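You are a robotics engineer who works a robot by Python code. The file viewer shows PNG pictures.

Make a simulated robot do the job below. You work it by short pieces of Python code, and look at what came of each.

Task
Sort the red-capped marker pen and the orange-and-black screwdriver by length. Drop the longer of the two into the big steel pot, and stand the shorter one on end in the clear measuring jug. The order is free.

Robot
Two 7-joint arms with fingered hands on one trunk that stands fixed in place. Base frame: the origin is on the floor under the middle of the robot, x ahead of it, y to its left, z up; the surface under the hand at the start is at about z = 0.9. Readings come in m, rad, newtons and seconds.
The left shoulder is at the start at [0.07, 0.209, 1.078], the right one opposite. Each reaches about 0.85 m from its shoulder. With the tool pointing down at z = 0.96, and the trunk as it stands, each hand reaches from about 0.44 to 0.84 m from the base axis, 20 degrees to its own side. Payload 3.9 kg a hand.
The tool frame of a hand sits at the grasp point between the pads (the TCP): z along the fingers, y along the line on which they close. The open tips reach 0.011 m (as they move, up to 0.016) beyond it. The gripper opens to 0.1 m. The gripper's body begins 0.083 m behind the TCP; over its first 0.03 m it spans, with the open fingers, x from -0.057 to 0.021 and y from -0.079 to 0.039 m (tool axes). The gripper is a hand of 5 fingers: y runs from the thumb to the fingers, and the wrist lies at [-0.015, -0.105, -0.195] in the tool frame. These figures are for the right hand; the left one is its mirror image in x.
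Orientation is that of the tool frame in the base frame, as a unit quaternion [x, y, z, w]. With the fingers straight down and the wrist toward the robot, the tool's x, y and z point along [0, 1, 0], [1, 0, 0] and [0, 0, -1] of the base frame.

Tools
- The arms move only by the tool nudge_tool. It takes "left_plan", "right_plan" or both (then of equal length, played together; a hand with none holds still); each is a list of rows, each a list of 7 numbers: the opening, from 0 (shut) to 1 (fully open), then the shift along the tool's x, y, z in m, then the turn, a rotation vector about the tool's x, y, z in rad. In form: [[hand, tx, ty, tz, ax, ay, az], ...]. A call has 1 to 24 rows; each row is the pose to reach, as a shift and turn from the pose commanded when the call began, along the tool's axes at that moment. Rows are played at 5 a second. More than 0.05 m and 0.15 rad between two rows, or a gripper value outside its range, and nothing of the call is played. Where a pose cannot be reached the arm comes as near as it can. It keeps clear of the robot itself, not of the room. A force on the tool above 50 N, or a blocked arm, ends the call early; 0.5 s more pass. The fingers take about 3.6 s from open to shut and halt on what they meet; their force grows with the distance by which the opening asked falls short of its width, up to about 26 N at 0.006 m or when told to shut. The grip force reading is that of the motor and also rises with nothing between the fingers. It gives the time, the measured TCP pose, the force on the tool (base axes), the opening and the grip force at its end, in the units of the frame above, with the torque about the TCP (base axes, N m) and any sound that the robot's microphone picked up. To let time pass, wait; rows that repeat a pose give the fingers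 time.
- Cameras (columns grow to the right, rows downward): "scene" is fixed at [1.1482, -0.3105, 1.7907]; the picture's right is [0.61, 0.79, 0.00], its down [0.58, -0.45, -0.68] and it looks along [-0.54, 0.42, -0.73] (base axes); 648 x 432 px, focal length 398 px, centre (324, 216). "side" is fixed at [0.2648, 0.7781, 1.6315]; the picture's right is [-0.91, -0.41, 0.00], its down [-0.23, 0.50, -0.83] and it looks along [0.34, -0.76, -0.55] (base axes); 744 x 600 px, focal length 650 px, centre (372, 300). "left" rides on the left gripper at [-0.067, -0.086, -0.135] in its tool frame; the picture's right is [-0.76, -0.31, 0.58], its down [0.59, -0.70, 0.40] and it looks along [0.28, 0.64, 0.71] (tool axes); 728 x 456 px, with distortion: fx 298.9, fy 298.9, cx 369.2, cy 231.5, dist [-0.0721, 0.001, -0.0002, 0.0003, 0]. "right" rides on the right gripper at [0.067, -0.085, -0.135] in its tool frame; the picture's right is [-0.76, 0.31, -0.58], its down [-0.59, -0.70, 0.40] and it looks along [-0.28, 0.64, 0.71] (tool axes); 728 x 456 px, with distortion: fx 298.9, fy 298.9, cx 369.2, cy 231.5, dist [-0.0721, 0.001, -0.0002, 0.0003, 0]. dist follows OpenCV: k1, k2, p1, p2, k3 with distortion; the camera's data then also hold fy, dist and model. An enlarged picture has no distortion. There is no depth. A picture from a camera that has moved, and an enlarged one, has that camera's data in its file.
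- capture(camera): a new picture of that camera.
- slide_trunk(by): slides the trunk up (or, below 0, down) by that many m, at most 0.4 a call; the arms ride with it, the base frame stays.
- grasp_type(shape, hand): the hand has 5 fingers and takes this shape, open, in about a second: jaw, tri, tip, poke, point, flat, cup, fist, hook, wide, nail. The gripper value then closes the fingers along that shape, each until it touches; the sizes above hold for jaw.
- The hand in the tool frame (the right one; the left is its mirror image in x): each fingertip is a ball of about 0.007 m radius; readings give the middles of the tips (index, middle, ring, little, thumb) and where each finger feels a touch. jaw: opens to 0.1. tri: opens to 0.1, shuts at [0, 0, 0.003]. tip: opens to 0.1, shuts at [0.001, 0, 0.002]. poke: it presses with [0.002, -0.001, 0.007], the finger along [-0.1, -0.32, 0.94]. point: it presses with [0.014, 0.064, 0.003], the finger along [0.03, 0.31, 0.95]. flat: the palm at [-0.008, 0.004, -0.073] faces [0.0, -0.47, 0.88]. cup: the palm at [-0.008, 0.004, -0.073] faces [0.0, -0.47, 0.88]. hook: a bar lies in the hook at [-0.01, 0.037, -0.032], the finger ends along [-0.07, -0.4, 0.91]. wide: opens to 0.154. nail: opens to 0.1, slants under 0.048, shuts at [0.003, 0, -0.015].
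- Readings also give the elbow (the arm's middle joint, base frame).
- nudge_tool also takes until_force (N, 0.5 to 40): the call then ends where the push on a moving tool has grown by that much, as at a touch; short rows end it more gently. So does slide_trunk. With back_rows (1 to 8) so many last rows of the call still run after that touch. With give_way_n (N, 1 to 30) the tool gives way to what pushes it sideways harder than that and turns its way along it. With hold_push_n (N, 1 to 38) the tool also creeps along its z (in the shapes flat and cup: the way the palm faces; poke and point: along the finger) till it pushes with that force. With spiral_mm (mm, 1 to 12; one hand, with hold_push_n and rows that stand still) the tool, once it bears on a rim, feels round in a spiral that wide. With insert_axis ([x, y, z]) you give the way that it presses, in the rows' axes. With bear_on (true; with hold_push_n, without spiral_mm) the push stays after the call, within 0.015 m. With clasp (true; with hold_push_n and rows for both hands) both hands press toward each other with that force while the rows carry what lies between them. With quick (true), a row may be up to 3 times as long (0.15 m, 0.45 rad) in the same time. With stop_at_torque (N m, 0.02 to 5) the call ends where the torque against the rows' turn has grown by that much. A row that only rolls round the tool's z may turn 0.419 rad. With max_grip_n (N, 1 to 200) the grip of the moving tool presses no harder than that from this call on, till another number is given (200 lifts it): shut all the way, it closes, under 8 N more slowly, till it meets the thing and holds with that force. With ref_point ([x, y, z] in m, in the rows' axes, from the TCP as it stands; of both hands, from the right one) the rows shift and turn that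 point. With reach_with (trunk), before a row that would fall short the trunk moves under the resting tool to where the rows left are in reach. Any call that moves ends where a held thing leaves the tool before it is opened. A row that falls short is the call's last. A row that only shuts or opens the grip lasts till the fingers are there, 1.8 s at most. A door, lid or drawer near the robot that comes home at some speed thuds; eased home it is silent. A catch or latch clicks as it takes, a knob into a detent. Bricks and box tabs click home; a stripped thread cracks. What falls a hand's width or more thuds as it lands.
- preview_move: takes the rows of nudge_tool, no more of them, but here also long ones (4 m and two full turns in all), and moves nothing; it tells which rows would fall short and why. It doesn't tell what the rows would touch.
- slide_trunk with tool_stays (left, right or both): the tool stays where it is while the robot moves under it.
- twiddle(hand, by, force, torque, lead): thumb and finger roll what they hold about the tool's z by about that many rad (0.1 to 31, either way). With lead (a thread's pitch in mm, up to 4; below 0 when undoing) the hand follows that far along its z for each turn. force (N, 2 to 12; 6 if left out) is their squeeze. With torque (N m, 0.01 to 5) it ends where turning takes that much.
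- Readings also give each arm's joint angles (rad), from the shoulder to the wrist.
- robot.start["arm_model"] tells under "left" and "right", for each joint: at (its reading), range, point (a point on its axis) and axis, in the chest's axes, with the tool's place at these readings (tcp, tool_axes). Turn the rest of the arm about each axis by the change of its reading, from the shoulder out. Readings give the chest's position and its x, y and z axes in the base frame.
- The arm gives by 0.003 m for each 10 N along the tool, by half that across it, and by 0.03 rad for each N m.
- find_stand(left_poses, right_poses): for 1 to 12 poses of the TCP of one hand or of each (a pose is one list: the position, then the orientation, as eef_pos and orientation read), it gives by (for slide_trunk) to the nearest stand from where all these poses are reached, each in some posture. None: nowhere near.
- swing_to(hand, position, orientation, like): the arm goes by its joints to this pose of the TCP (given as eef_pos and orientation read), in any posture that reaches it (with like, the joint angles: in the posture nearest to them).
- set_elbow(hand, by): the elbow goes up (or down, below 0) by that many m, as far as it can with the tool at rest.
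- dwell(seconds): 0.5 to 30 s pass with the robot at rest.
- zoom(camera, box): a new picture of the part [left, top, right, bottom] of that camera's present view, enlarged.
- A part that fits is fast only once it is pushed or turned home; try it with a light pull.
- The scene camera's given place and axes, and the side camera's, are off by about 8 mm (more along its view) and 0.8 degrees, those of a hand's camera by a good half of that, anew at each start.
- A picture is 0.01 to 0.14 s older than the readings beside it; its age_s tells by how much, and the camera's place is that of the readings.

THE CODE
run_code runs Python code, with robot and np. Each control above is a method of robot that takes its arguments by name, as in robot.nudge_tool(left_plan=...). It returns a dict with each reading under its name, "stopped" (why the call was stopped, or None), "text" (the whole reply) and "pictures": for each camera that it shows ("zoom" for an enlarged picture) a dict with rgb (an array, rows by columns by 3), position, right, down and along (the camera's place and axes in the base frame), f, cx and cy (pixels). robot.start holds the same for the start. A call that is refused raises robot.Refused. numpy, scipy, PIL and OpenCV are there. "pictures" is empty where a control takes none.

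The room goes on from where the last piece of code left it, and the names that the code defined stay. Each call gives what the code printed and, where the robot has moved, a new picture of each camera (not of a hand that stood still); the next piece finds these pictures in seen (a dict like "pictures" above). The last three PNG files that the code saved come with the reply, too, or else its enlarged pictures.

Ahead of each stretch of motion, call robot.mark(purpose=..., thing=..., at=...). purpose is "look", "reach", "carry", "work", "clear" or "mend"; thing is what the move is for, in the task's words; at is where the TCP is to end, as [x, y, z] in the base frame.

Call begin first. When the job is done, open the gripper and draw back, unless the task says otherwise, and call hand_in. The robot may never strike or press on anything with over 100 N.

Request:
begin()

```text
The code runs in /workdir/runs/start0.
t: 0.0
left_eef_pos: [0.4316, 0.2517, 1.3811]
left_orientation: [0.631, 0.775, 0.0, 0.0]
left_contact_force: [0.1, -0.5, -0.2]
left_ft_torque: [-0.01, -0.01, -0.01]
left_width: 0.1
left_grasp_force: 0.1
left_shape: jaw
left_fingertips: [[-0.0056, 0.0552, -0.0005], [0.0112, 0.0573, 0.0041], [0.0277, 0.0573, 0.0004], [0.0434, 0.0536, -0.0211], [-0.0002, -0.0573, 0.0029]]
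left_joint angles: [2.681, 0.677, 1.552, 1.126, 0.476, 2.758, 2.546]
left_elbow: [0.18, 0.367, 1.2949]
right_eef_pos: [0.4798, -0.138, 1.3134]
right_orientation: [0.632, 0.775, -0.001, 0.0]
right_contact_force: [0.0, 0.9, -0.1]
right_ft_torque: [-0.03, -0.01, -0.02]
right_width: 0.0996
right_grasp_force: 0.2
right_shape: jaw
right_fingertips: [[0.0055, 0.0553, 0.0008], [-0.0113, 0.0572, 0.004], [-0.028, 0.0567, -0.0003], [-0.0425, 0.0532, -0.0208], [0.0, -0.058, 0.0037]]
right_joint angles: [2.96, 0.508, 0.86, 1.312, -0.241, -1.738, 0.908]
right_elbow: [0.1363, -0.3288, 1.3355]
trunk travel left (down, up): [-0.719, 0.121]
chest position: [0.0001, -0.0001, 1.0778]
chest axes: [[1.0, 0.0, 0.0], [0.0, 1.0, 0.0], [0.0, 0.0, 1.0]]
at 0 s; pictures: scene, right, left, side
```

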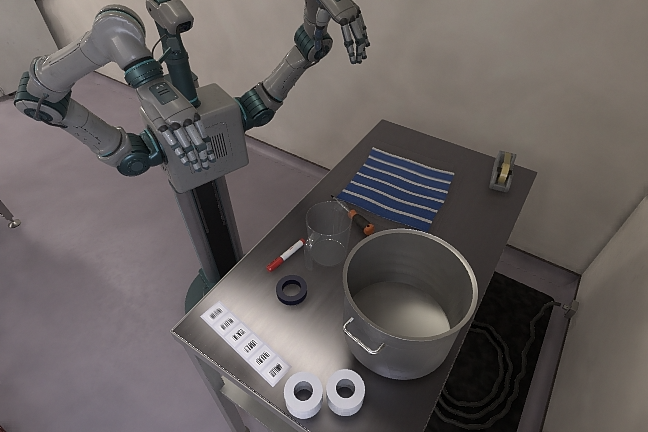

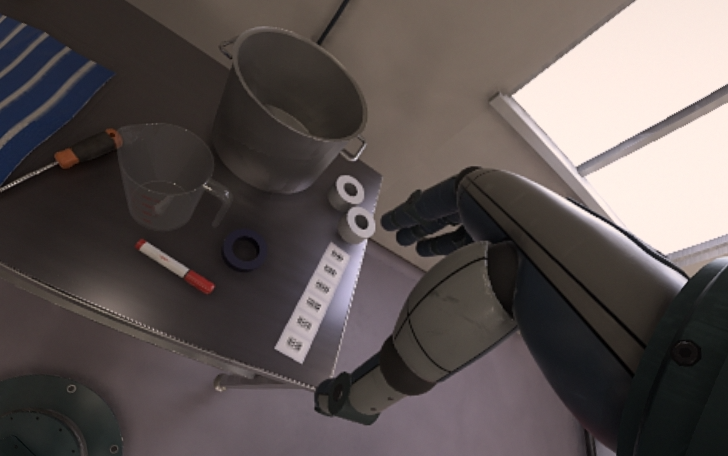

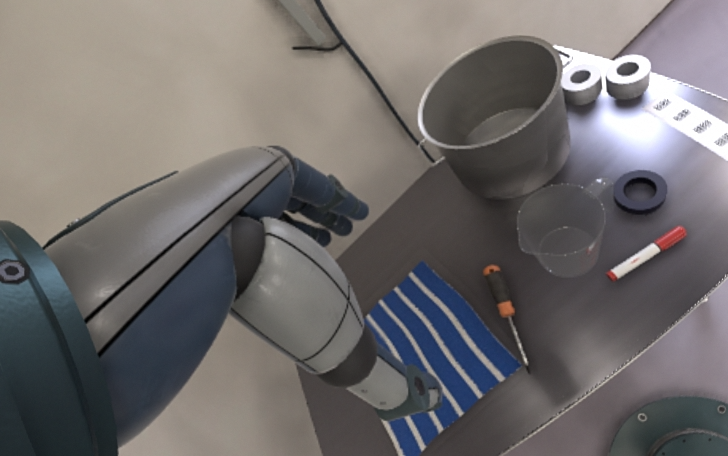

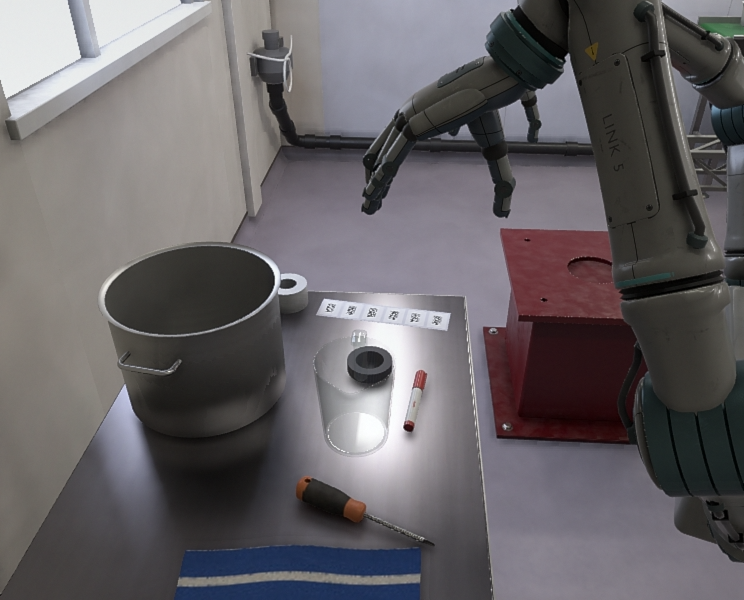

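```python
import json
from PIL import Image
print(robot.start.keys())
for c,p in robot.start['pictures'].items():
    print(c,{k:(v if k!='rgb' else v.shape) for k,v in p.items()})
print(robot.start['arm_model'])
Z={}
Z['side1']=robot.zoom(camera='side',box=[280,320,460,470])['pictures']['zoom']
Z['side2']=robot.zoom(camera='side',box=[280,440,460,580])['pictures']['zoom']
Z['scene1']=robot.zoom(camera='scene',box=[250,180,400,300])['pictures']['zoom']
for c,p in Z.items():
    print(c,{k:(v if k!='rgb' else v.shape) for k,v in p.items()})
    Image.fromarray(p['rgb']).save(c+'.png')
```

```text
dict_keys(['stopped', 'text', 't', 'left_eef_pos', 'left_orientation', 'left_contact_force', 'left_ft_torque', 'left_width', 'left_grasp_force', 'left_shape', 'left_fingertips', 'left_joint angles', 'left_elbow', 'right_eef_pos', 'right_orientation', 'right_contact_force', 'right_ft_torque', 'right_width', 'right_grasp_force', 'right_shape', 'right_fingertips', 'right_joint angles', 'right_elbow', 'trunk travel left (down, up)', 'chest position', 'chest axes', 'pictures', 'arm_model'])
scene {'position': array([ 1.1482, -0.3105,  1.7907]), 'right': array([0.6134, 0.7898, 0.    ]), 'down': array([ 0.577 , -0.4481, -0.6828]), 'along': array([-0.5393,  0.4188, -0.7306]), 'f': 397.6, 'cx': 324.0, 'cy': 216.0, 'age_s': 0.051, 'rgb': (432, 648, 3)}
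right {'position': array([ 0.3844, -0.0911,  1.4483]), 'right': array([ 0.4514, -0.6809,  0.5767]), 'down': array([-0.5724, -0.7168, -0.3982]), 'along': array([ 0.6845, -0.1504, -0.7133]), 'f': 298.9, 'cx': 369.2, 'cy': 231.5, 'fy': 298.9, 'dist': array([-0.0721,  0.001 , -0.0002,  0.0003,  0.    ]), 'model': 'radial', 'age_s': 0.048, 'rgb': (456, 728, 3)}
left {'position': array([0.3607, 0.17  , 1.5163]), 'right': array([-0.1492, -0.803 , -0.577 ]), 'down': array([-0.8081,  0.4353, -0.3968]), 'along': array([ 0.5698,  0.4071, -0.7138]), 'f': 298.9, 'cx': 369.2, 'cy': 231.5, 'fy': 298.9, 'dist': array([-0.0721,  0.001 , -0.0002,  0.0003,  0.    ]), 'model': 'radial', 'age_s': 0.024, 'rgb': (456, 728, 3)}
side {'position': array([0.2648, 0.7781, 1.6315]), 'right': array([-0.9113, -0.4118,  0.    ]), 'down': array([-0.227 ,  0.5024, -0.8343]), 'along': array([ 0.3436, -0.7603, -0.5513]), 'f': 650.2, 'cx': 372.0, 'cy': 300.0, 'age_s': 0.097, 'rgb': (600, 744, 3)}
{'left': {'at': [2.68048, 0.67684, 1.55247, 1.12574, 0.47595, 2.75832, 2.54574], 'range': [[-1.15192, 2.96706], [-0.40143, 2.56563], [-2.56563, 2.56563], [0.03491, 2.51327], [-2.86234, 2.86234], [-2.86234, 2.86234], [-3.00197, 3.00197]], 'point': [[0.07, 0.1395, 0.0], [0.07, 0.2087, 0.0], [0.1, 0.2629, 0.0604], [0.1787, 0.3661, 0.2176], [0.229, 0.346, 0.3154], [0.3242, 0.2467, 0.4985], [0.3567, 0.2533, 0.4546]], 'axis': [[0.0, -1.0, 0.0], [-0.8956, 0.0, 0.4449], [-0.3469, -0.6263, -0.6982], [0.8903, 0.0143, -0.4552], [-0.4157, 0.4338, -0.7994], [-0.8193, 0.5634, 0.1061], [-0.59, -0.1206, 0.7984]], 'slides': [False, False, False, False, False, False, False], 'tcp': [0.4304, 0.253, 0.3036], 'tool_axes': [[-0.2012, 0.9796, -0.0007], [0.9796, 0.2012, 0.0004], [0.0006, -0.0006, -1.0]]}, 'right': {'at': [2.96008, 0.50772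, 0.8608, 1.31214, -0.24173, -1.7387, 0.90687], 'range': [[-1.15192, 2.96706], [-0.40143, 2.56563], [-2.56563, 2.56563], [0.03491, 2.51327], [-2.86234, 2.86234], [-2.86234, 2.86234], [-3.00197, 3.00197]], 'point': [[0.07, -0.1395, 0.0], [0.07, -0.2087, 0.0], [0.0836, -0.2508, 0.0743], [0.1364, -0.3291, 0.2549], [0.2137, -0.2925, 0.3269], [0.3797, -0.1742, 0.4315], [0.4121, -0.1675, 0.3876]], 'axis': [[0.0, -1.0, 0.0], [0.9836, 0.0, -0.1805], [0.1578, -0.4861, 0.8595], [-0.6887, 0.5696, 0.4486], [0.7245, 0.5164, 0.4566], [0.9355, -0.3531, 0.0104], [0.5893, 0.1213, -0.7988]], 'slides': [False, False, False, False, False, False, False], 'tcp': [0.4796, -0.1382, 0.2366], 'tool_axes': [[-0.2005, 0.9797, 0.0008], [0.9797, 0.2005, -0.0002], [-0.0003, 0.0007, -1.0]]}}
side1 {'position': array([0.2648, 0.7781, 1.6315]), 'right': array([-0.9113, -0.4118,  0.    ]), 'down': array([-0.227 ,  0.5024, -0.8343]), 'along': array([ 0.3436, -0.7603, -0.5513]), 'f': 2600.8, 'cx': 380.0, 'cy': -80.0, 'age_s': 0.097, 'rgb': (600, 744, 3)}
side2 {'position': array([0.2648, 0.7781, 1.6315]), 'right': array([-0.9113, -0.4118,  0.    ]), 'down': array([-0.227 ,  0.5024, -0.8343]), 'along': array([ 0.3436, -0.7603, -0.5513]), 'f': 2687.5, 'cx': 380.3, 'cy': -568.0, 'age_s': 0.097, 'rgb': (600, 744, 3)}
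scene1 {'position': array([ 1.1482, -0.3105,  1.7907]), 'right': array([0.6134, 0.7898, 0.    ]), 'down': array([ 0.577 , -0.4481, -0.6828]), 'along': array([-0.5393,  0.4188, -0.7306]), 'f': 1431.2, 'cx': 320.4, 'cy': 129.6, 'age_s': 0.051, 'rgb': (432, 648, 3)}
at 0 s; pictures: side1.png, side2.png, scene1.png
```

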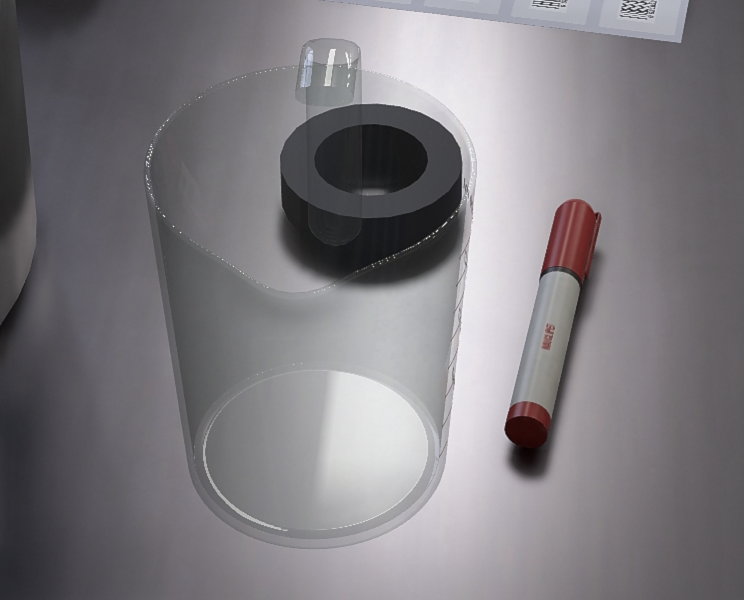

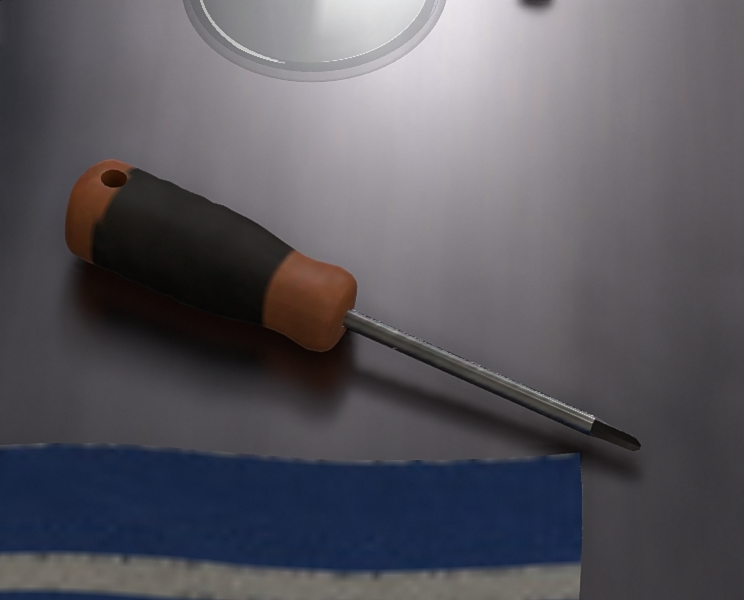

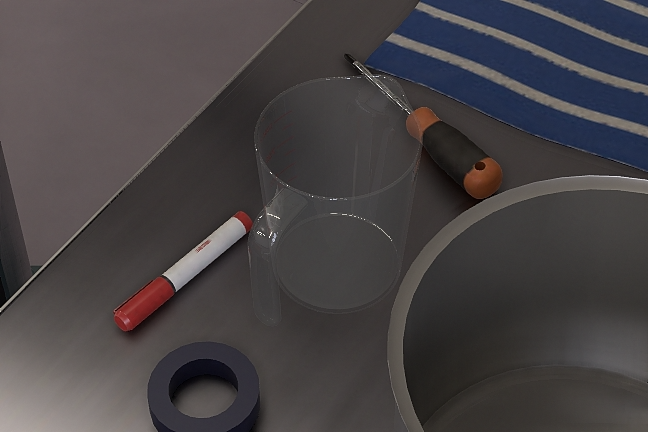

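```python
Z['r1']=robot.zoom(camera='right',box=[90,110,330,310])['pictures']['zoom']
Z['l1']=robot.zoom(camera='left',box=[460,170,720,390])['pictures']['zoom']
Z['r2']=robot.zoom(camera='right',box=[0,90,180,220])['pictures']['zoom']
for c in ['r1','l1','r2']:
    p=Z[c]
    print(c,{k:(v if k!='rgb' else v.shape) for k,v in p.items()})
    Image.fromarray(p['rgb']).save(c+'.png')
```

```text
r1 {'position': array([ 0.3844, -0.0911,  1.4483]), 'right': array([ 0.4514, -0.6809,  0.5767]), 'down': array([-0.5724, -0.7168, -0.3982]), 'along': array([ 0.6845, -0.1504, -0.7133]), 'f': 619.6, 'cx': 722.5, 'cy': 276.3, 'age_s': 0.048, 'rgb': (453, 728, 3)}
l1 {'position': array([0.3607, 0.17  , 1.5163]), 'right': array([-0.1492, -0.803 , -0.577 ]), 'down': array([-0.8081,  0.4353, -0.3968]), 'along': array([ 0.5698,  0.4071, -0.7138]), 'f': 519.7, 'cx': -81.0, 'cy': 122.7, 'age_s': 0.024, 'rgb': (453, 728, 3)}
r2 {'position': array([ 0.3844, -0.0911,  1.4483]), 'right': array([ 0.4514, -0.6809,  0.5767]), 'down': array([-0.5724, -0.7168, -0.3982]), 'along': array([ 0.6845, -0.1504, -0.7133]), 'f': 841.2, 'cx': 1275.0, 'cy': 486.7, 'age_s': 0.048, 'rgb': (453, 728, 3)}
at 0 s; pictures: r1.png, l1.png, r2.png
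```

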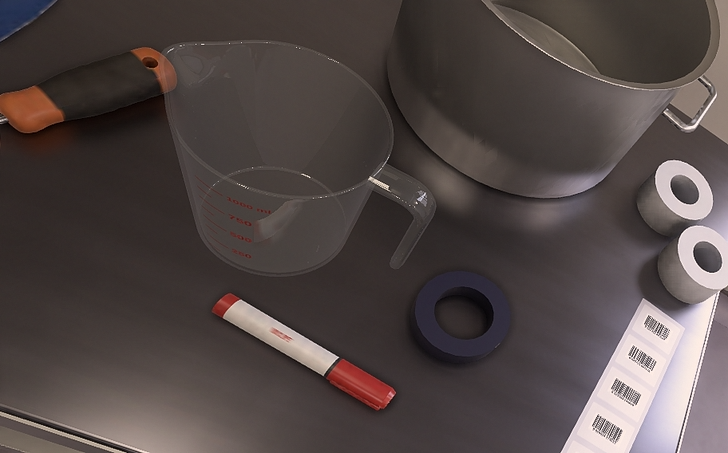

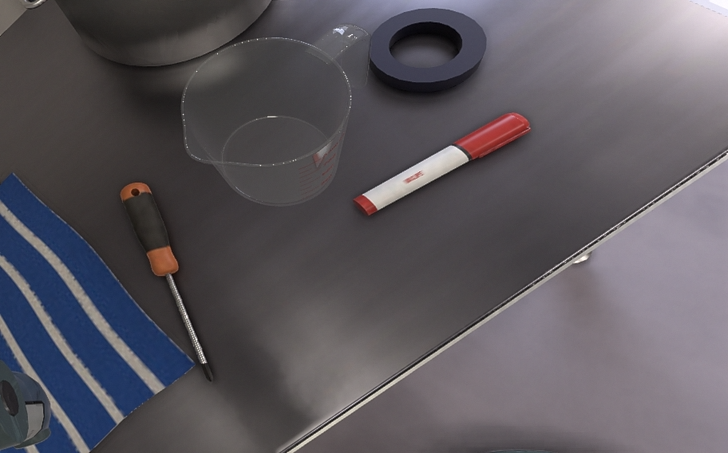

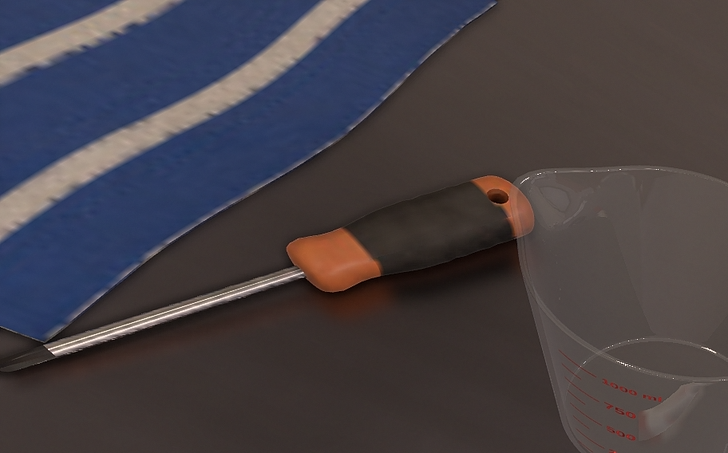

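```python
import cv2
from scipy.spatial.transform import Rotation as Rot
S=robot.start['pictures']
def ray(p,uv):
    u,v=uv
    if 'dist' in p:
        K=np.array([[p['f'],0,p['cx']],[0,p['fy'],p['cy']],[0,0,1]])
        x,y=cv2.undistortPoints(np.array([[[u,v]]],float),K,np.array(p['dist']))[0,0]
    else:
        x,y=(u-p['cx'])/p['f'],(v-p['cy'])/p['f']
    d=p['along']+x*p['right']+y*p['down']
    return np.array(p['position']),d/np.linalg.norm(d)
def tri(obs,verbose=True):
    A=np.zeros((3,3));b=np.zeros(3);rs=[]
    for p,uv in obs:
        o,d=ray(p,uv);M=np.eye(3)-np.outer(d,d);A+=M;b+=M@o;rs.append((o,M))
    X=np.linalg.solve(A,b)
    return X,[round(np.linalg.norm(M@(X-o))*1000,1) for o,M in rs]
def onz(p,uv,z):
    o,d=ray(p,uv);return o+d*(z-o[2])/d[2]
def proj(p,X):
    d=np.array(X)-p['position'];z=d@p['along'];x=d@p['right']/z;y=d@p['down']/z
    if 'dist' in p:
        k1,k2,p1,p2,k3=p['dist'];r=x*x+y*y;g=1+k1*r+k2*r*r+k3*r**3
        x,y=x*g+2*p1*x*y+p2*(r+2*x*x),y*g+p1*(r+2*y*y)+2*p2*x*y
    return np.stack([p['cx']+p['f']*x,p['cy']+p['f']*y],-1)
np.set_printoptions(precision=4,suppress=True)
pts={
'sd_hole':[(Z['side2'],(114,178)),(Z['scene1'],(480,166)),(Z['l1'],(135,191)),(Z['r2'],(498,196))],
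'sd_tip':[(Z['side2'],(640,445)),(Z['scene1'],(346,55)),(Z['l1'],(212,380))],
'sd_black':[(Z['side2'],(593,426)),(Z['scene1'],(355,63)),(Z['l1'],(204,363)),(Z['r2'],(50,351))],
'sd_neck':[(Z['side2'],(348,319)),(Z['scene1'],(411,112)),(Z['l1'],(168,274)),(Z['r2'],(303,272))],
'mk_logo':[(Z['side1'],(549,337)),(Z['scene1'],(203,245)),(Z['l1'],(414,177)),(Z['r1'],(281,335))],
'mk_cap':[(Z['side1'],(577,207)),(Z['scene1'],(121,322)),(Z['l1'],(526,121)),(Z['r1'],(390,399))],
'mk_end':[(Z['side1'],(526,431)),(Z['scene1'],(246,218)),(Z['l1'],(360,206)),(Z['r1'],(219,303))],
'tape':[(Z['side1'],(371,159)),(Z['scene1'],(203,388)),(Z['l1'],(427,45)),(Z['r1'],(463,314))],
'cloth':[(Z['side2'],(580,454)),(Z['scene1'],(364,64)),(Z['l1'],(193,365)),(Z['r2'],(45,341))],
}
for k,o in pts.items():
    X,e=tri(o);print(k,X,e)
    for p,uv in o: print('     ',onz(p,uv,X[2]))
```

```text
sd_hole [0.6066 0.2553 0.9181] [np.float64(6.7), np.float64(15.3), np.float64(9.8), np.float64(0.9)]
      [0.6028 0.2495 0.9181]
      [0.6159 0.2676 0.9181]
      [0.5996 0.2477 0.9181]
      [0.607  0.2563 0.9181]
sd_tip [0.4131 0.2649 0.8934] [np.float64(7.4), np.float64(19.6), np.float64(13.0)]
      [0.4097 0.2574 0.8934]
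      [0.4273 0.2786 0.8934]
      [0.4039 0.2557 0.8934]
sd_black [0.4285 0.2648 0.8946] [np.float64(6.7), np.float64(18.2), np.float64(12.5), np.float64(0.4)]
      [0.4255 0.2578 0.8946]
      [0.4412 0.2778 0.8946]
      [0.4193 0.2561 0.8946]
      [0.4288 0.2647 0.8946]
sd_neck [0.515  0.2611 0.9006] [np.float64(4.9), np.float64(14.9), np.float64(10.9), np.float64(2.1)]
      [0.512  0.2568 0.9006]
      [0.5226 0.2741 0.9006]
      [0.5072 0.253  0.9006]
      [0.5168 0.26   0.9006]
mk_logo [0.5281 0.0344 0.9079] [np.float64(2.5), np.float64(15.7), np.float64(12.4), np.float64(1.3)]
      [0.5268 0.0318 0.9079]
      [0.5379 0.0467 0.9079]
      [0.5208 0.0244 0.9079]
      [0.5279 0.033  0.9079]
mk_cap [ 0.5467 -0.054   0.9027] [np.float64(1.2), np.float64(15.7), np.float64(15.0), np.float64(1.1)]
      [ 0.5474 -0.0557  0.9027]
      [ 0.5574 -0.0422  0.9027]
      [ 0.5369 -0.0655  0.9027]
      [ 0.5473 -0.0549  0.9027]
mk_end [0.52   0.0805 0.8991] [np.float64(3.2), np.float64(16.5), np.float64(12.0), np.float64(1.7)]
      [0.5186 0.077  0.8991]
      [0.5303 0.0934 0.8991]
      [0.5135 0.0704 0.8991]
      [0.5186 0.0793 0.8991]
tape [ 0.639  -0.0401  0.9095] [np.float64(0.9), np.float64(14.1), np.float64(12.6), np.float64(1.3)]
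      [ 0.6395 -0.0413  0.9095]
      [ 0.6472 -0.0286  0.9095]
      [ 0.632  -0.0506  0.9095]
      [ 0.6379 -0.0409  0.9095]
cloth [0.4299 0.274  0.8896] [np.float64(7.9), np.float64(18.3), np.float64(11.6), np.float64(1.3)]
      [0.4267 0.2657 0.8896]
      [0.4432 0.2867 0.8896]
      [0.4203 0.2673 0.8896]
      [0.4308 0.273  0.8896]
at 0 s; pictures: none, as the robot has not moved
```

```python
Z['side3']=robot.zoom(camera='side',box=[260,240,480,400])['pictures']['zoom']
Z['scene2']=robot.zoom(camera='scene',box=[160,280,390,432])['pictures']['zoom']
Z['r3']=robot.zoom(camera='right',box=[220,150,420,400])['pictures']['zoom']
def save(*cs):
    for c in cs: Image.fromarray(Z[c]['rgb']).save(c+'.png')
save('side3','scene2','r3')
```

```text
at 0 s; pictures: side3.png, scene2.png, r3.png
```

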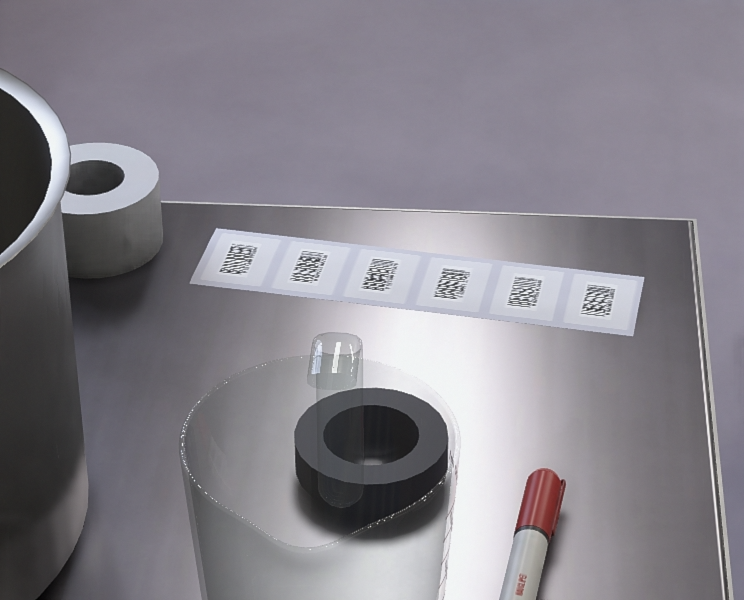

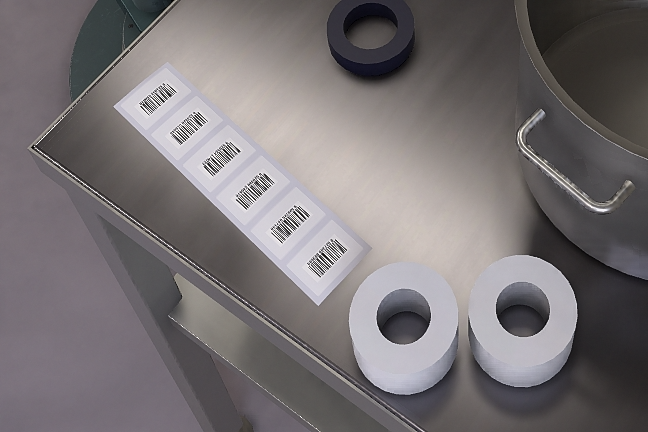

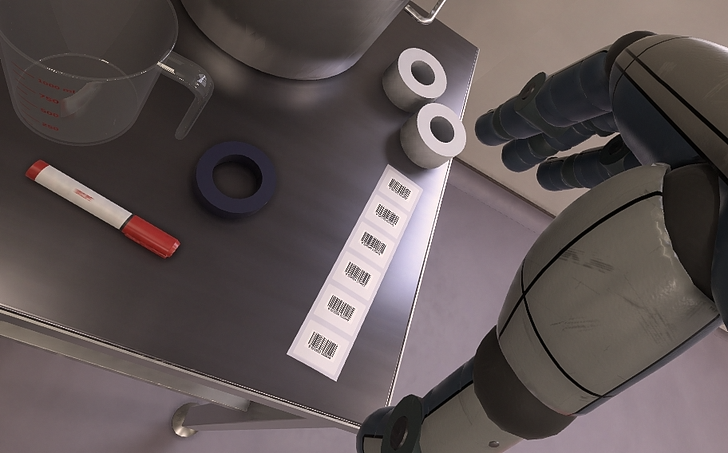

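```python
Z['l2']=robot.zoom(camera='left',box=[540,20,728,180])['pictures']['zoom']
Z['side4']=robot.zoom(camera='side',box=[340,80,560,240])['pictures']['zoom']
Z['scene3']=robot.zoom(camera='scene',box=[140,90,260,180])['pictures']['zoom']
save('l2','side4','scene3')
```

```text
at 0 s; pictures: l2.png, side4.png, scene3.png
```

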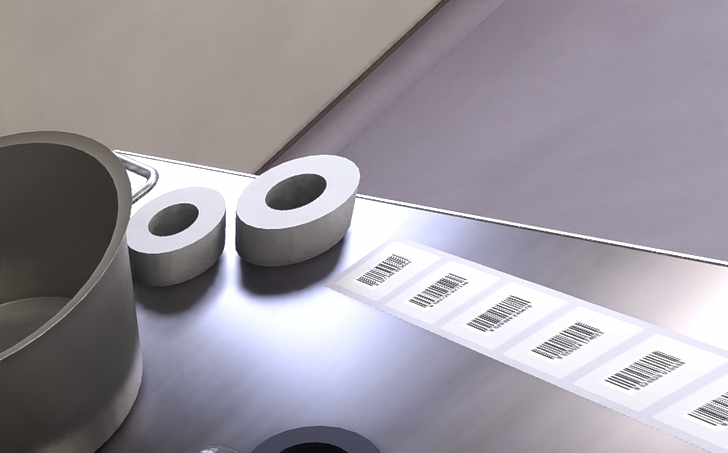

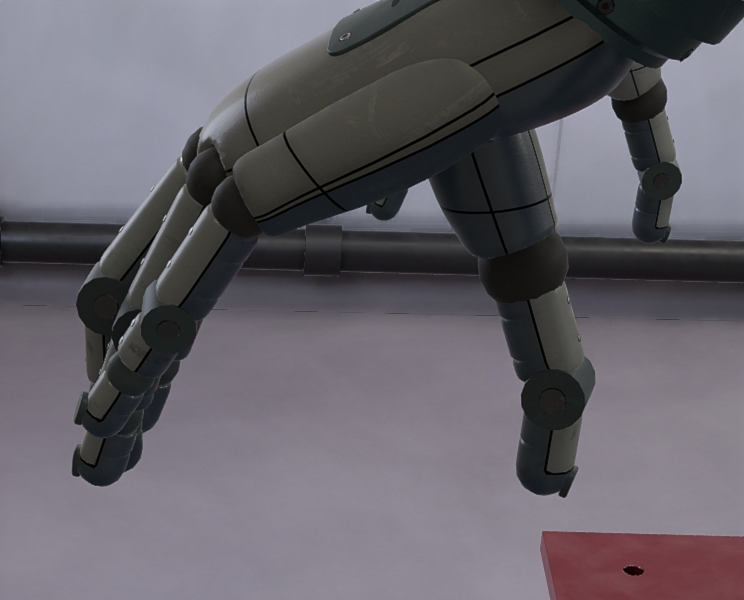

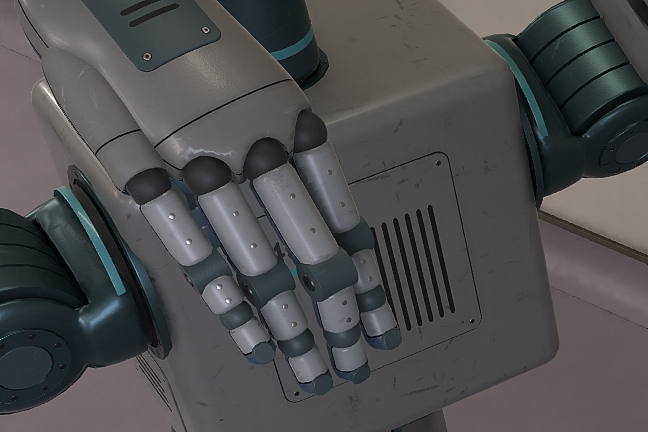

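```python
from scipy.optimize import least_squares
st=robot.start
def pose(r,h): return np.array(r[h+'_eef_pos']),Rot.from_quat(r[h+'_orientation']).as_matrix()
def tips(r,h):
    p,R=pose(r,h);return p+np.array(r[h+'_fingertips'])@R.T
for k,h in [('side4','left'),('side4','right'),('scene3','right'),('r3','right'),('l1','left')]:
    print(k,h,proj(Z[k],tips(st,h)).round(0).tolist())
def tag(p,cam,r=None):
    p['cam']=cam;return p
for k,p in Z.items():
    tag(p,{'sid':'side','sce':'scene'}.get(k[:3], 'right' if k[0]=='r' else 'left'))
for k,p in S.items(): tag(p,k)
pts.update({
'lab_a':[(Z['side3'],(644,277)),(Z['scene2'],(113,106)),(Z['r3'],(336,381))],
'lab_b':[(Z['side3'],(633,336)),(Z['scene2'],(167,62)),(Z['r3'],(287,353))],
'lab_c':[(Z['side3'],(217,228)),(Z['scene2'],(319,306)),(Z['r3'],(423,189)),(Z['l2'],(393,237))],
'lab_d':[(Z['side3'],(190,283)),(Z['scene2'],(372,248)),(Z['r3'],(388,164)),(Z['l2'],(324,285))],
'roll1':[(Z['side3'],(95,177)),(Z['scene2'],(403.5,316.5)),(Z['r3'],(442,129)),(Z['l2'],(296,192))],
'roll2':[(Z['scene2'],(523,309)),(Z['r3'],(423,72)),(Z['l2'],(173.5,220))],
'bar1':[(Z['side3'],(238,259)),(Z['scene2'],(327,258)),(Z['r3'],(399.5,189.5)),(Z['l2'],(384,270))],
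'bar5':[(Z['side3'],(525,292)),(Z['scene2'],(189,128)),(Z['r3'],(340.5,309)),(Z['l2'],(645,371))],
})
CAM={c:np.zeros(6) for c in ['scene','side','left','right']}
def corr(p,C=None):
    C=CAM if C is None else C
    c=C[p['cam']];A=np.stack([p['right'],p['down'],p['along']],1)
    q=dict(p);B=A@Rot.from_rotvec(c[3:]).as_matrix()
    q['position']=p['position']+A@c[:3];q['right'],q['down'],q['along']=B.T
    return q
```

```text
side4 left [[152.0, 400.0], [132.0, 440.0], [119.0, 453.0], [120.0, 403.0], [561.0, 458.0]]
side4 right [[400.0, 204.0], [399.0, 198.0], [405.0, 176.0], [420.0, 121.0], [666.0, 225.0]]
scene3 right [[347.0, 321.0], [317.0, 349.0], [279.0, 361.0], [228.0, 334.0], [170.0, 223.0]]
r3 right [[479.0, 122.0], [506.0, 147.0], [543.0, 168.0], [605.0, 177.0], [367.0, 437.0]]
l1 left [[-110.0, 96.0], [-135.0, 122.0], [-169.0, 142.0], [-235.0, 152.0], [1.0, 404.0]]
at 0 s; pictures: none, as the robot has not moved
```

```python
TL,TR=tips(st,'left'),tips(st,'right')
known=[(Z['side4'],(542,469),TL[4]),(Z['side4'],(102,462),TL[2]),(Z['side4'],(650,226),TR[4]),
(Z['scene3'],(382,333),TR[0]),(Z['scene3'],(351,366),TR[1]),(Z['scene3'],(314,378),TR[2]),(Z['scene3'],(259,348),TR[3]),
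(Z['r3'],(491,129),TR[0]),(Z['r3'],(518,155),TR[1]),(Z['r3'],(553,174),TR[2])]
flat=['lab_a','lab_b','lab_c','lab_d','bar1','bar5']
loose={'mk_cap':4,'mk_end':4,'sd_neck':3,'sd_tip':2}
def BA(show=True):
    names=list(pts);cams=list(CAM)
    x0=np.concatenate([np.zeros(24),[0.89]]+[tri(pts[n])[0] for n in names])
    def res(x):
        C={c:x[6*i:6*i+6] for i,c in enumerate(cams)};r=[]
        for c in cams:
            s=1 if c in('scene','side') else 0.55
            r+=list(C[c]/(s*np.array([.005,.005,.008,.008,.008,.008])))
        for i,n in enumerate(names):
            X=x[25+3*i:28+3*i]
            for p,uv in pts[n]: r+=list((proj(corr(p,C),X)-uv)/(1.2*loose.get(n,1)))
            if n in flat: r.append((X[2]-x[24])/0.0005)
        for p,uv,X in known:
            sg=np.hypot(2,p['f']*0.0012/np.linalg.norm(X-p['position']))
            r+=list((proj(corr(p,C),X)-uv)/sg)
        return np.array(r)
    s=least_squares(res,x0,loss='soft_l1',x_scale=0.01)
    for i,c in enumerate(cams): CAM[c]=s.x[6*i:6*i+6]
    P={n:s.x[25+3*i:28+3*i] for i,n in enumerate(names)}
    cov=np.linalg.inv(s.jac.T@s.jac);sd=np.sqrt(np.diag(cov))
    if show:
        print('cost',s.cost,len(s.fun),'table',s.x[24],sd[24]);print(CAM)
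        for i,n in enumerate(names): print(n,P[n],sd[25+3*i:28+3*i],[float(np.linalg.norm(proj(corr(p),P[n])-uv).round(1)) for p,uv in pts[n]])
        print([(proj(corr(p),X)-uv).round(1).tolist() for p,uv,X in known])
    return P,s.x[24]
P,ZT=BA()
Z['side5']=robot.zoom(camera='side',box=[70,230,330,450])['pictures']['zoom'];tag(Z['side5'],'side')
Z['scene4']=robot.zoom(camera='scene',box=[290,215,530,385])['pictures']['zoom'];tag(Z['scene4'],'scene')
Z['l3']=robot.zoom(camera='left',box=[270,140,480,440])['pictures']['zoom'];tag(Z['l3'],'left')
save('side5','scene4','l3')
```

```text
cost 23.737590634623114 178 table 0.9007884070407776 0.0028476507186343974
{'scene': array([-0.0044, -0.005 ,  0.0158,  0.007 , -0.0154, -0.0122]), 'side': array([ 0.0009, -0.0033,  0.0017, -0.0007,  0.0053,  0.0063]), 'left': array([-0.0025,  0.0034,  0.0069,  0.0019, -0.0038,  0.0007]), 'right': array([-0.0034, -0.0021, -0.0035,  0.001 , -0.0058, -0.0049])}
sd_hole [0.5947 0.2537 0.9317] [0.0018 0.0026 0.0025] [0.1, 0.4, 0.9, 0.5]
sd_tip [0.4055 0.2619 0.9054] [0.0019 0.0028 0.0032] [0.6, 1.5, 0.6]
sd_black [0.4208 0.2623 0.907 ] [0.0018 0.0026 0.0027] [0.3, 0.5, 0.5, 0.3]
sd_neck [0.5067 0.2591 0.9114] [0.0019 0.0028 0.0031] [1.1, 6.1, 0.2, 1.6]
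mk_logo [0.5197 0.0365 0.9177] [0.0015 0.002  0.0025] [0.3, 0.4, 0.7, 0.2]
mk_cap [ 0.5391 -0.0509  0.9118] [0.0022 0.0028 0.0037] [1.4, 1.6, 5.0, 1.5]
mk_end [0.5115 0.082  0.9099] [0.0021 0.0027 0.0036] [0.5, 0.5, 1.9, 2.0]
tape [ 0.6295 -0.036   0.9198] [0.0018 0.0019 0.0025] [1.5, 0.3, 2.0, 1.8]
cloth [0.4224 0.2704 0.9023] [0.0018 0.0026 0.0028] [1.0, 0.4, 2.6, 0.7]
lab_a [ 0.5532 -0.2559  0.9008] [0.0017 0.0021 0.0029] [0.4, 0.7, 0.1]
lab_b [ 0.541  -0.1978  0.9008] [0.0016 0.002  0.0029] [0.4, 0.5, 0.7]
lab_c [ 0.8067 -0.2013  0.9007] [0.0026 0.0022 0.0029] [0.9, 0.9, 0.3, 2.0]
lab_d [ 0.794  -0.144   0.9008] [0.0024 0.0021 0.0029] [0.5, 0.4, 0.2, 0.2]
roll1 [ 0.866  -0.162   0.9449] [0.0027 0.0021 0.0028] [2.2, 0.9, 0.6, 0.4]
roll2 [ 0.9144 -0.0889  0.9449] [0.003  0.0022 0.0029] [0.2, 0.6, 0.6]
bar1 [ 0.7794 -0.1773  0.9008] [0.0024 0.0021 0.0029] [0.6, 0.4, 0.6, 0.3]
bar5 [ 0.6116 -0.2132  0.9009] [0.0018 0.002  0.0029] [0.2, 0.8, 0.7, 0.6]
[[2.6, -3.5], [-0.0, 1.0], [-0.2, 1.7], [-0.5, 2.5], [0.2, -1.6], [-1.7, -2.1], [2.5, -0.1], [-0.8, -0.3], [-1.3, -1.7], [-0.6, -0.3]]
at 0 s; pictures: side5.png, scene4.png, l3.png
```

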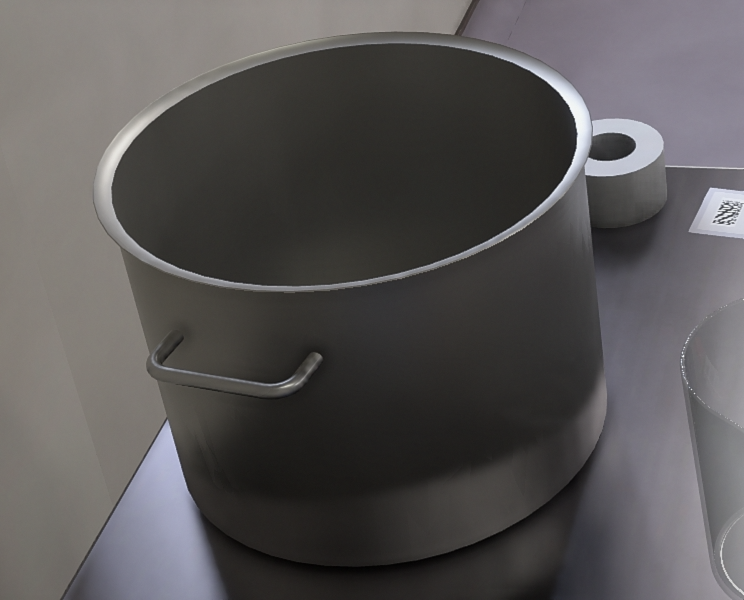

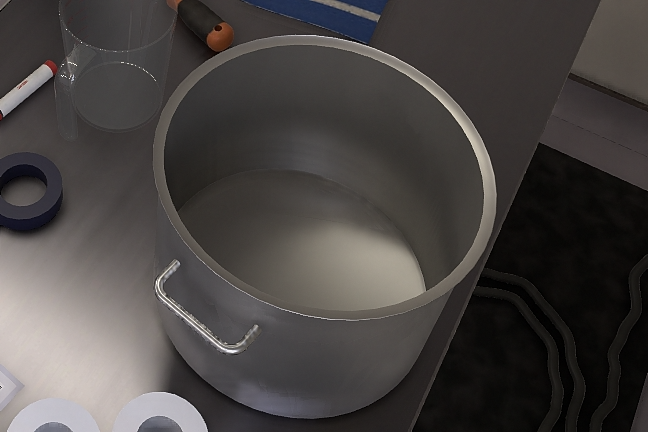

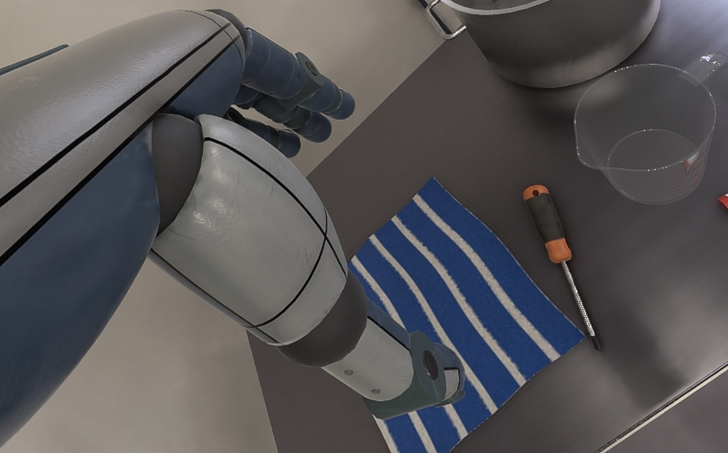

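```python
def fitcirc(obs,x0,fixz=None):
    def res(x):
        r=[]
        for k,uvs in obs:
            for uv in uvs:
                X=onz(corr(Z[k]),uv,x[2] if fixz is None else fixz);r.append(np.hypot(*(X[:2]-x[:2]))-x[3])
        return r
    s=least_squares(res,x0);return s.x,np.round(np.array(s.fun)*1000,1)
print('pot inner',fitcirc([('side5',[(112,190),(400,43),(577,135),(300,286),(200,273),(500,235),(250,72)]),('scene4',[(164,160),(300,44),(483,200),(350,310),(230,272),(420,85)])],[.85,.1,1.1,.13]))
print('pot outer',fitcirc([('side5',[(94,195),(400,32),(593,130),(300,292)]),('scene4',[(153,160),(300,35),(496,200),(350,320)])],[.85,.1,1.1,.13]))
print('jug rim',fitcirc([('side1',[(146,170),(300,65),(477,165),(200,92),(430,92),(450,222)]),('scene1',[(254,140),(340,199),(290,89),(400,178),(280,180)]),('r1',[(393,130),(280,198),(330,61),(210,168)]),('l1',[(352,100),(270,37),(270,166),(210,59)])],[.6,.1,1.05,.06]))
print('jug base',fitcirc([('side1',[(315,548),(190,470),(446,455),(400,525),(230,524)]),('scene1',[(335,314),(385,298)]),('r1',[(275,276),(225,261),(325,261)]),('l1',[(280,206),(240,195),(320,193)])],[.6,.1,.9,.05],0.901))
print('jug floor',fitcirc([('side1',[(315,531),(204,455),(429,450),(315,370)]),('scene1',[(335,213),(399,260),(273,260)]),('r1',[(265,167),(320,183)]),('l1',[(275,116),(222,160)])],[.6,.1,.9,.05]))
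print('spout',tri([(corr(Z['side1']),(300,294)),(corr(Z['l1']),(190,158)),(corr(Z['r1']),(167,47))]))
print('handle top',tri([(corr(Z['side1']),(330,55)),(corr(Z['l1']),(352,33)),(corr(Z['r1']),(425,197))]))
for n,uv in [('cap',(577,200)),('capL',(552,218)),('capR',(597,222)),('midL',(539,275)),('midR',(581,283)),('endL',(506,425)),('endR',(549,432))]:
    print(n,onz(corr(Z['side1']),uv,0.909))
for n,uv in [('capL',(516,112)),('capR',(530,131)),('midL',(452,145)),('midR',(467,162)),('endL',(354,199)),('endR',(370,215))]:
    print(n,onz(corr(Z['l1']),uv,0.909))
for n,uv in [('capL',(395,391)),('capR',(381,411)),('midL',(338,358)),('midR',(324,377)),('endL',(230,293)),('endR',(212,311))]:
    print(n,onz(corr(Z['r1']),uv,0.909))
for uv in [(67,215),(112,160),(82,258),(180,186),(150,288),(235,212),(205,310),(292,251),(264,326),(350,272),(322,352)]:
    print(uv,onz(corr(Z['side2']),uv,0.916))
for uv in [(133,182),(121,195),(150,188),(133,226),(162,217),(147,251),(170,246),(155,274),(179,267)]:
    print(uv,onz(corr(Z['l1']),uv,0.916))
```

```text
pot inner (array([0.8617, 0.1127, 1.0996, 0.1267]), array([ 1.5,  1.5, -0.5, -0.3, -0.9, -0.1, -2.8, -0.1,  0.9,  0.5,  0.6,
       -0. , -0.3]))
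pot outer (array([0.8623, 0.1126, 1.1028, 0.1361]), array([ 0.3,  0.2, -0. ,  0.2, -0.1, -0.1, -0.3, -0.1]))
jug rim (array([0.5844, 0.1164, 1.0452, 0.0587]), array([ 1.2, -0. ,  0.2,  1.2,  0.7,  0.1, -0.3,  0. , -0.8,  0.2, -1.7,
        0.2,  0.7, -1.9, -0.6, -0.1,  0.5,  1. , -0.7]))
jug base (array([0.5847, 0.1179, 1.9871, 0.0495]), array([-0.8,  0.2,  0.8, -0.3, -0.8,  0.4,  0.8,  0.1, -0.1, -1.5,  0.2,
        0.7,  0.4]))
jug floor (array([0.5848, 0.1181, 0.9052, 0.0459]), array([-1.9, -2.3, -2.2, -3.4,  0.3,  1.8,  4.3,  0.5,  0.5,  1.2,  1. ]))
spout (array([0.559 , 0.1844, 1.0471]), [np.float64(1.5), np.float64(1.4), np.float64(1.8)])
handle top (array([0.6169, 0.0339, 1.029 ]), [np.float64(1.4), np.float64(2.4), np.float64(3.5)])
cap [ 0.5424 -0.0584  0.909 ]
capL [ 0.5481 -0.0427  0.909 ]
capR [ 0.5294 -0.048   0.909 ]
midL [ 0.54   -0.0061  0.909 ]
midR [ 0.5222 -0.0084  0.909 ]
endL [0.5203 0.0813 0.909 ]
endR [0.5036 0.0781 0.909 ]
capL [ 0.5466 -0.0526  0.909 ]
capR [ 0.5282 -0.0501  0.909 ]
midL [ 0.538 -0.003  0.909]
midR [ 0.5205 -0.003   0.909 ]
endL [0.5206 0.0816 0.909 ]
endR [0.5031 0.0785 0.909 ]
capL [ 0.5473 -0.0475  0.909 ]
capR [ 0.5296 -0.0522  0.909 ]
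midL [ 0.537  -0.0001  0.909 ]
midR [ 0.5205 -0.0052  0.909 ]
endL [0.5201 0.0841 0.909 ]
endR [0.5035 0.0796 0.909 ]
(67, 215) [0.609  0.2623 0.916 ]
(112, 160) [0.6066 0.2353 0.916 ]
(82, 258) [0.5957 0.276  0.916 ]
(180, 186) [0.58  0.236 0.916]
(150, 288) [0.5694 0.2777 0.916 ]
(235, 212) [0.5579 0.2385 0.916 ]
(205, 310) [0.549  0.2782 0.916 ]
(292, 251) [0.5334 0.2455 0.916 ]
(264, 326) [0.5288 0.2761 0.916 ]
(350, 272) [0.5123 0.2455 0.916 ]
(322, 352) [0.5075 0.2777 0.916 ]
(133, 182) [0.613  0.2536 0.916 ]
(121, 195) [0.6038 0.2715 0.916 ]
(150, 188) [0.5989 0.2394 0.916 ]
(133, 226) [0.5652 0.2725 0.916 ]
(162, 217) [0.5636 0.2406 0.916 ]
(147, 251) [0.5346 0.269  0.916 ]
(170, 246) [0.5319 0.2454 0.916 ]
(155, 274) [0.5097 0.2706 0.916 ]
(179, 267) [0.509  0.2458 0.916 ]
at 0 s; pictures: none, as the robot has not moved
```

```python
from scipy.spatial.transform import Slerp, RotationSpline
from scipy.interpolate import CubicSpline, PchipInterpolator
AM=st['arm_model']
def fk(h,q,chest=(0,0,1.0778)):
    m=AM[h];R=np.eye(3);t=np.zeros(3);Ps=[];As=[]
    for i in range(7):
        a=np.array(m['axis'][i]);a/=np.linalg.norm(a);p=np.array(m['point'][i])
        Ps.append(R@p+t+chest);As.append(R@a)
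        Ri=Rot.from_rotvec(a*(q[i]-m['at'][i])).as_matrix()
        t=R@(p-Ri@p)+t;R=R@Ri
    return R@np.array(m['tcp'])+t+chest,R@np.array(m['tool_axes']).T,np.array(Ps),np.array(As)
def ik(h,p,R,q0,chest=(0,0,1.0778),w=0.003):
    lo,hi=np.array(AM[h]['range']).T
    def res(q):
        a,B,_,_=fk(h,q,chest)
        return np.r_[a-p,0.3*Rot.from_matrix(B@R.T).as_rotvec(),w*(q-q0)]
    s=least_squares(res,np.clip(q0,lo+1e-3,hi-1e-3),bounds=(lo,hi))
    return s.x,np.linalg.norm(s.fun[:6])
def down(yaw):
    y=np.array([np.cos(yaw),np.sin(yaw),0]);z=np.array([0,0,-1.]);return np.stack([np.cross(y,z),y,z],1)
CMD={h:pose(st,h) for h in('left','right')}
last=st
def rows(h,poses,frm=None):
    p0,R0=CMD[h] if frm is None else frm
    return [[float(g)]+(R0.T@(p-p0)).tolist()+Rot.from_matrix(R0.T@R).as_rotvec().tolist() for g,p,R in poses]
def path(way,dp=0.04,da=0.12,ease=True,n=None):
    # way: list of (grip,p,R); smooth path through them
    G=np.array([w[0] for w in way]);Pp=np.array([w[1] for w in way]);Rs=Rot.from_matrix(np.array([w[2] for w in way]))
    seg=[max(np.linalg.norm(Pp[i+1]-Pp[i])/dp,(Rs[i+1]*Rs[i].inv()).magnitude()/da,0.3) for i in range(len(way)-1)]
    T=np.r_[0,np.cumsum(seg)]
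    fp=PchipInterpolator(T,Pp);rv=(Rs[0].inv()*Rs).as_rotvec();fr=PchipInterpolator(T,rv)
    tt=np.linspace(0,T[-1],600);pp=fp(tt);rr=Rs[0]*Rot.from_rotvec(fr(tt))
    c=np.r_[0,np.cumsum(np.maximum(np.maximum(np.linalg.norm(np.diff(pp,axis=0),axis=1)/dp,(rr[1:]*rr[:-1].inv()).magnitude()/da),1e-6))]
    if n is None: n=int(np.ceil(c[-1]+(1.7 if ease else 0)))
    wt=np.ones(n)
    if ease and n>=4: wt[0]=.45;wt[1]=.85;wt[-1]=.3;wt[-2]=.7
    s=np.cumsum(wt)/wt.sum()*c[-1];ts=np.interp(s,c,tt)
    return [(np.interp(t,T,G),fp(t),(Rs[0]*Rot.from_rotvec(fr(t))).as_matrix()) for t in ts]
def brief(r,h):
    print('t',r['t'],'stopped',r['stopped'])
    for k in ['eef_pos','orientation','contact_force','ft_torque','width','grasp_force','fingertips','joint angles','elbow']: print(' ',k,r.get(h+'_'+k))
    print('  chest',r['chest position'],{k:v for k,v in r.items() if k not in st})
def go(h,poses,**kw):
    global last
    r=robot.nudge_tool(**{h+'_plan':rows(h,poses)},**kw);last=r
    CMD[h]=(poses[-1][1],poses[-1][2]) if not r['stopped'] else pose(r,h)
    brief(r,h);return r
sd_dir=np.array([0.611-0.4055,0.2545-0.2622,0]);sd_dir/=np.linalg.norm(sd_dir)
yawS=np.arctan2(sd_dir[1],sd_dir[0])-np.pi/2
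RS=down(yawS);pS=np.array([0.560,0.2567,0.918])
pre=path([(1,*CMD['left']),(0.56,pS+[-0.01,0.012,0.19],RS),(0.56,pS+[0,0.003,0.07],RS)])
print(len(pre))
print(robot.preview_move(left_plan=rows('left',pre))['text'])
q=np.array(st['left_joint angles'])
for g,p,R in pre+[(0,pS,RS)]:
    q,e=ik('left',p,R,q);print(p,q.round(2),round(e,4),fk('left',q)[2][3])
qS=q
Z['side6']=tag(robot.zoom(camera='side',box=[385,360,455,440])['pictures']['zoom'],'side')
Z['scene5']=tag(robot.zoom(camera='scene',box=[255,230,315,280])['pictures']['zoom'],'scene')
Z['r4']=tag(robot.zoom(camera='right',box=[125,230,225,305])['pictures']['zoom'],'right')
save('side6','scene5','r4')
```

```text
22
every row is in reach
left fingertips at the last pose, as now bent (base frame): [[0.551, 0.206, 0.988], [0.568, 0.203, 0.984], [0.585, 0.202, 0.988], [0.6, 0.205, 1.009], [0.561, 0.319, 0.985]]
[0.4344 0.2525 1.381 ] [2.66 0.68 1.58 1.11 0.5  2.73 2.53] 0.0 [0.183  0.3664 1.293 ]
[0.4396 0.254  1.3802] [2.62 0.69 1.63 1.09 0.54 2.69 2.48] 0.0 [0.1891 0.3684 1.2881]
[0.4457 0.2556 1.3783] [2.58 0.69 1.69 1.06 0.59 2.64 2.41] 0.0 [0.1958 0.3703 1.2828]
[0.4519 0.2571 1.3753] [2.54 0.7  1.73 1.04 0.65 2.6  2.34] 0.0 [0.2019 0.3716 1.2778]
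[0.4581 0.2586 1.3711] [2.5  0.7  1.76 1.01 0.71 2.57 2.26] 0.0 [0.2078 0.3725 1.273 ]
[0.4644 0.26   1.3657] [2.47 0.7  1.79 0.97 0.76 2.55 2.17] 0.0 [0.2135 0.373  1.2685]
[0.4707 0.2613 1.3588] [2.44 0.7  1.8  0.94 0.81 2.53 2.08] 0.0 [0.219  0.3731 1.2641]
[0.4771 0.2625 1.3505] [2.41 0.7  1.81 0.91 0.87 2.53 1.97] 0.0 [0.2246 0.3729 1.2597]
[0.4836 0.2637 1.3404] [2.38 0.7  1.82 0.88 0.92 2.53 1.86] 0.0 [0.2301 0.3726 1.2551]
[0.4902 0.2647 1.3284] [2.35 0.7  1.81 0.85 0.96 2.53 1.75] 0.0 [0.2358 0.3722 1.2502]
[0.497  0.2657 1.3142] [2.31 0.7  1.8  0.83 1.01 2.55 1.62] 0.0 [0.2416 0.372  1.2447]
[0.5041 0.2665 1.2972] [2.28 0.7  1.79 0.81 1.05 2.56 1.5 ] 0.0 [0.2475 0.3723 1.238 ]
[0.5115 0.2673 1.2766] [2.24 0.71 1.77 0.81 1.09 2.58 1.37] 0.0 [0.2536 0.3735 1.2297]
[0.5195 0.2679 1.251 ] [2.19 0.72 1.75 0.82 1.13 2.58 1.25] 0.0 [0.2597 0.3763 1.2186]
[0.5285 0.2684 1.2173] [2.12 0.74 1.75 0.86 1.17 2.57 1.14] 0.0 [0.2659 0.3817 1.2029]
[0.537  0.2686 1.1796] [2.03 0.77 1.76 0.91 1.21 2.53 1.09] 0.0 [0.2704 0.3891 1.1838]
[0.5444 0.2687 1.1416] [1.94 0.81 1.79 0.98 1.25 2.46 1.08] 0.0 [0.2724 0.3975 1.1634]
[0.5507 0.2687 1.1034] [1.84 0.85 1.82 1.06 1.28 2.36 1.12] 0.0 [0.2716 0.4066 1.1422]
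[0.5548 0.2665 1.065 ] [1.74 0.89 1.86 1.13 1.33 2.26 1.18] 0.0 [0.2685 0.4152 1.1213]
[0.5576 0.2631 1.0265] [1.65 0.92 1.89 1.2  1.36 2.15 1.22] 0.0 [0.2647 0.4218 1.1024]
[0.5593 0.2607 0.9996] [1.59 0.94 1.9  1.24 1.39 2.08 1.25] 0.0 [0.2622 0.4251 1.0903]
[0.56   0.2597 0.988 ] [1.56 0.95 1.9  1.25 1.39 2.05 1.26] 0.0 [0.2612 0.4263 1.0854]
[0.56   0.2567 0.918 ] [1.41 0.98 1.91 1.31 1.44 1.89 1.28] 0.0 [0.253  0.4325 1.058 ]
at 0 s; pictures: scene, side, side6.png, scene5.png, r4.png
```

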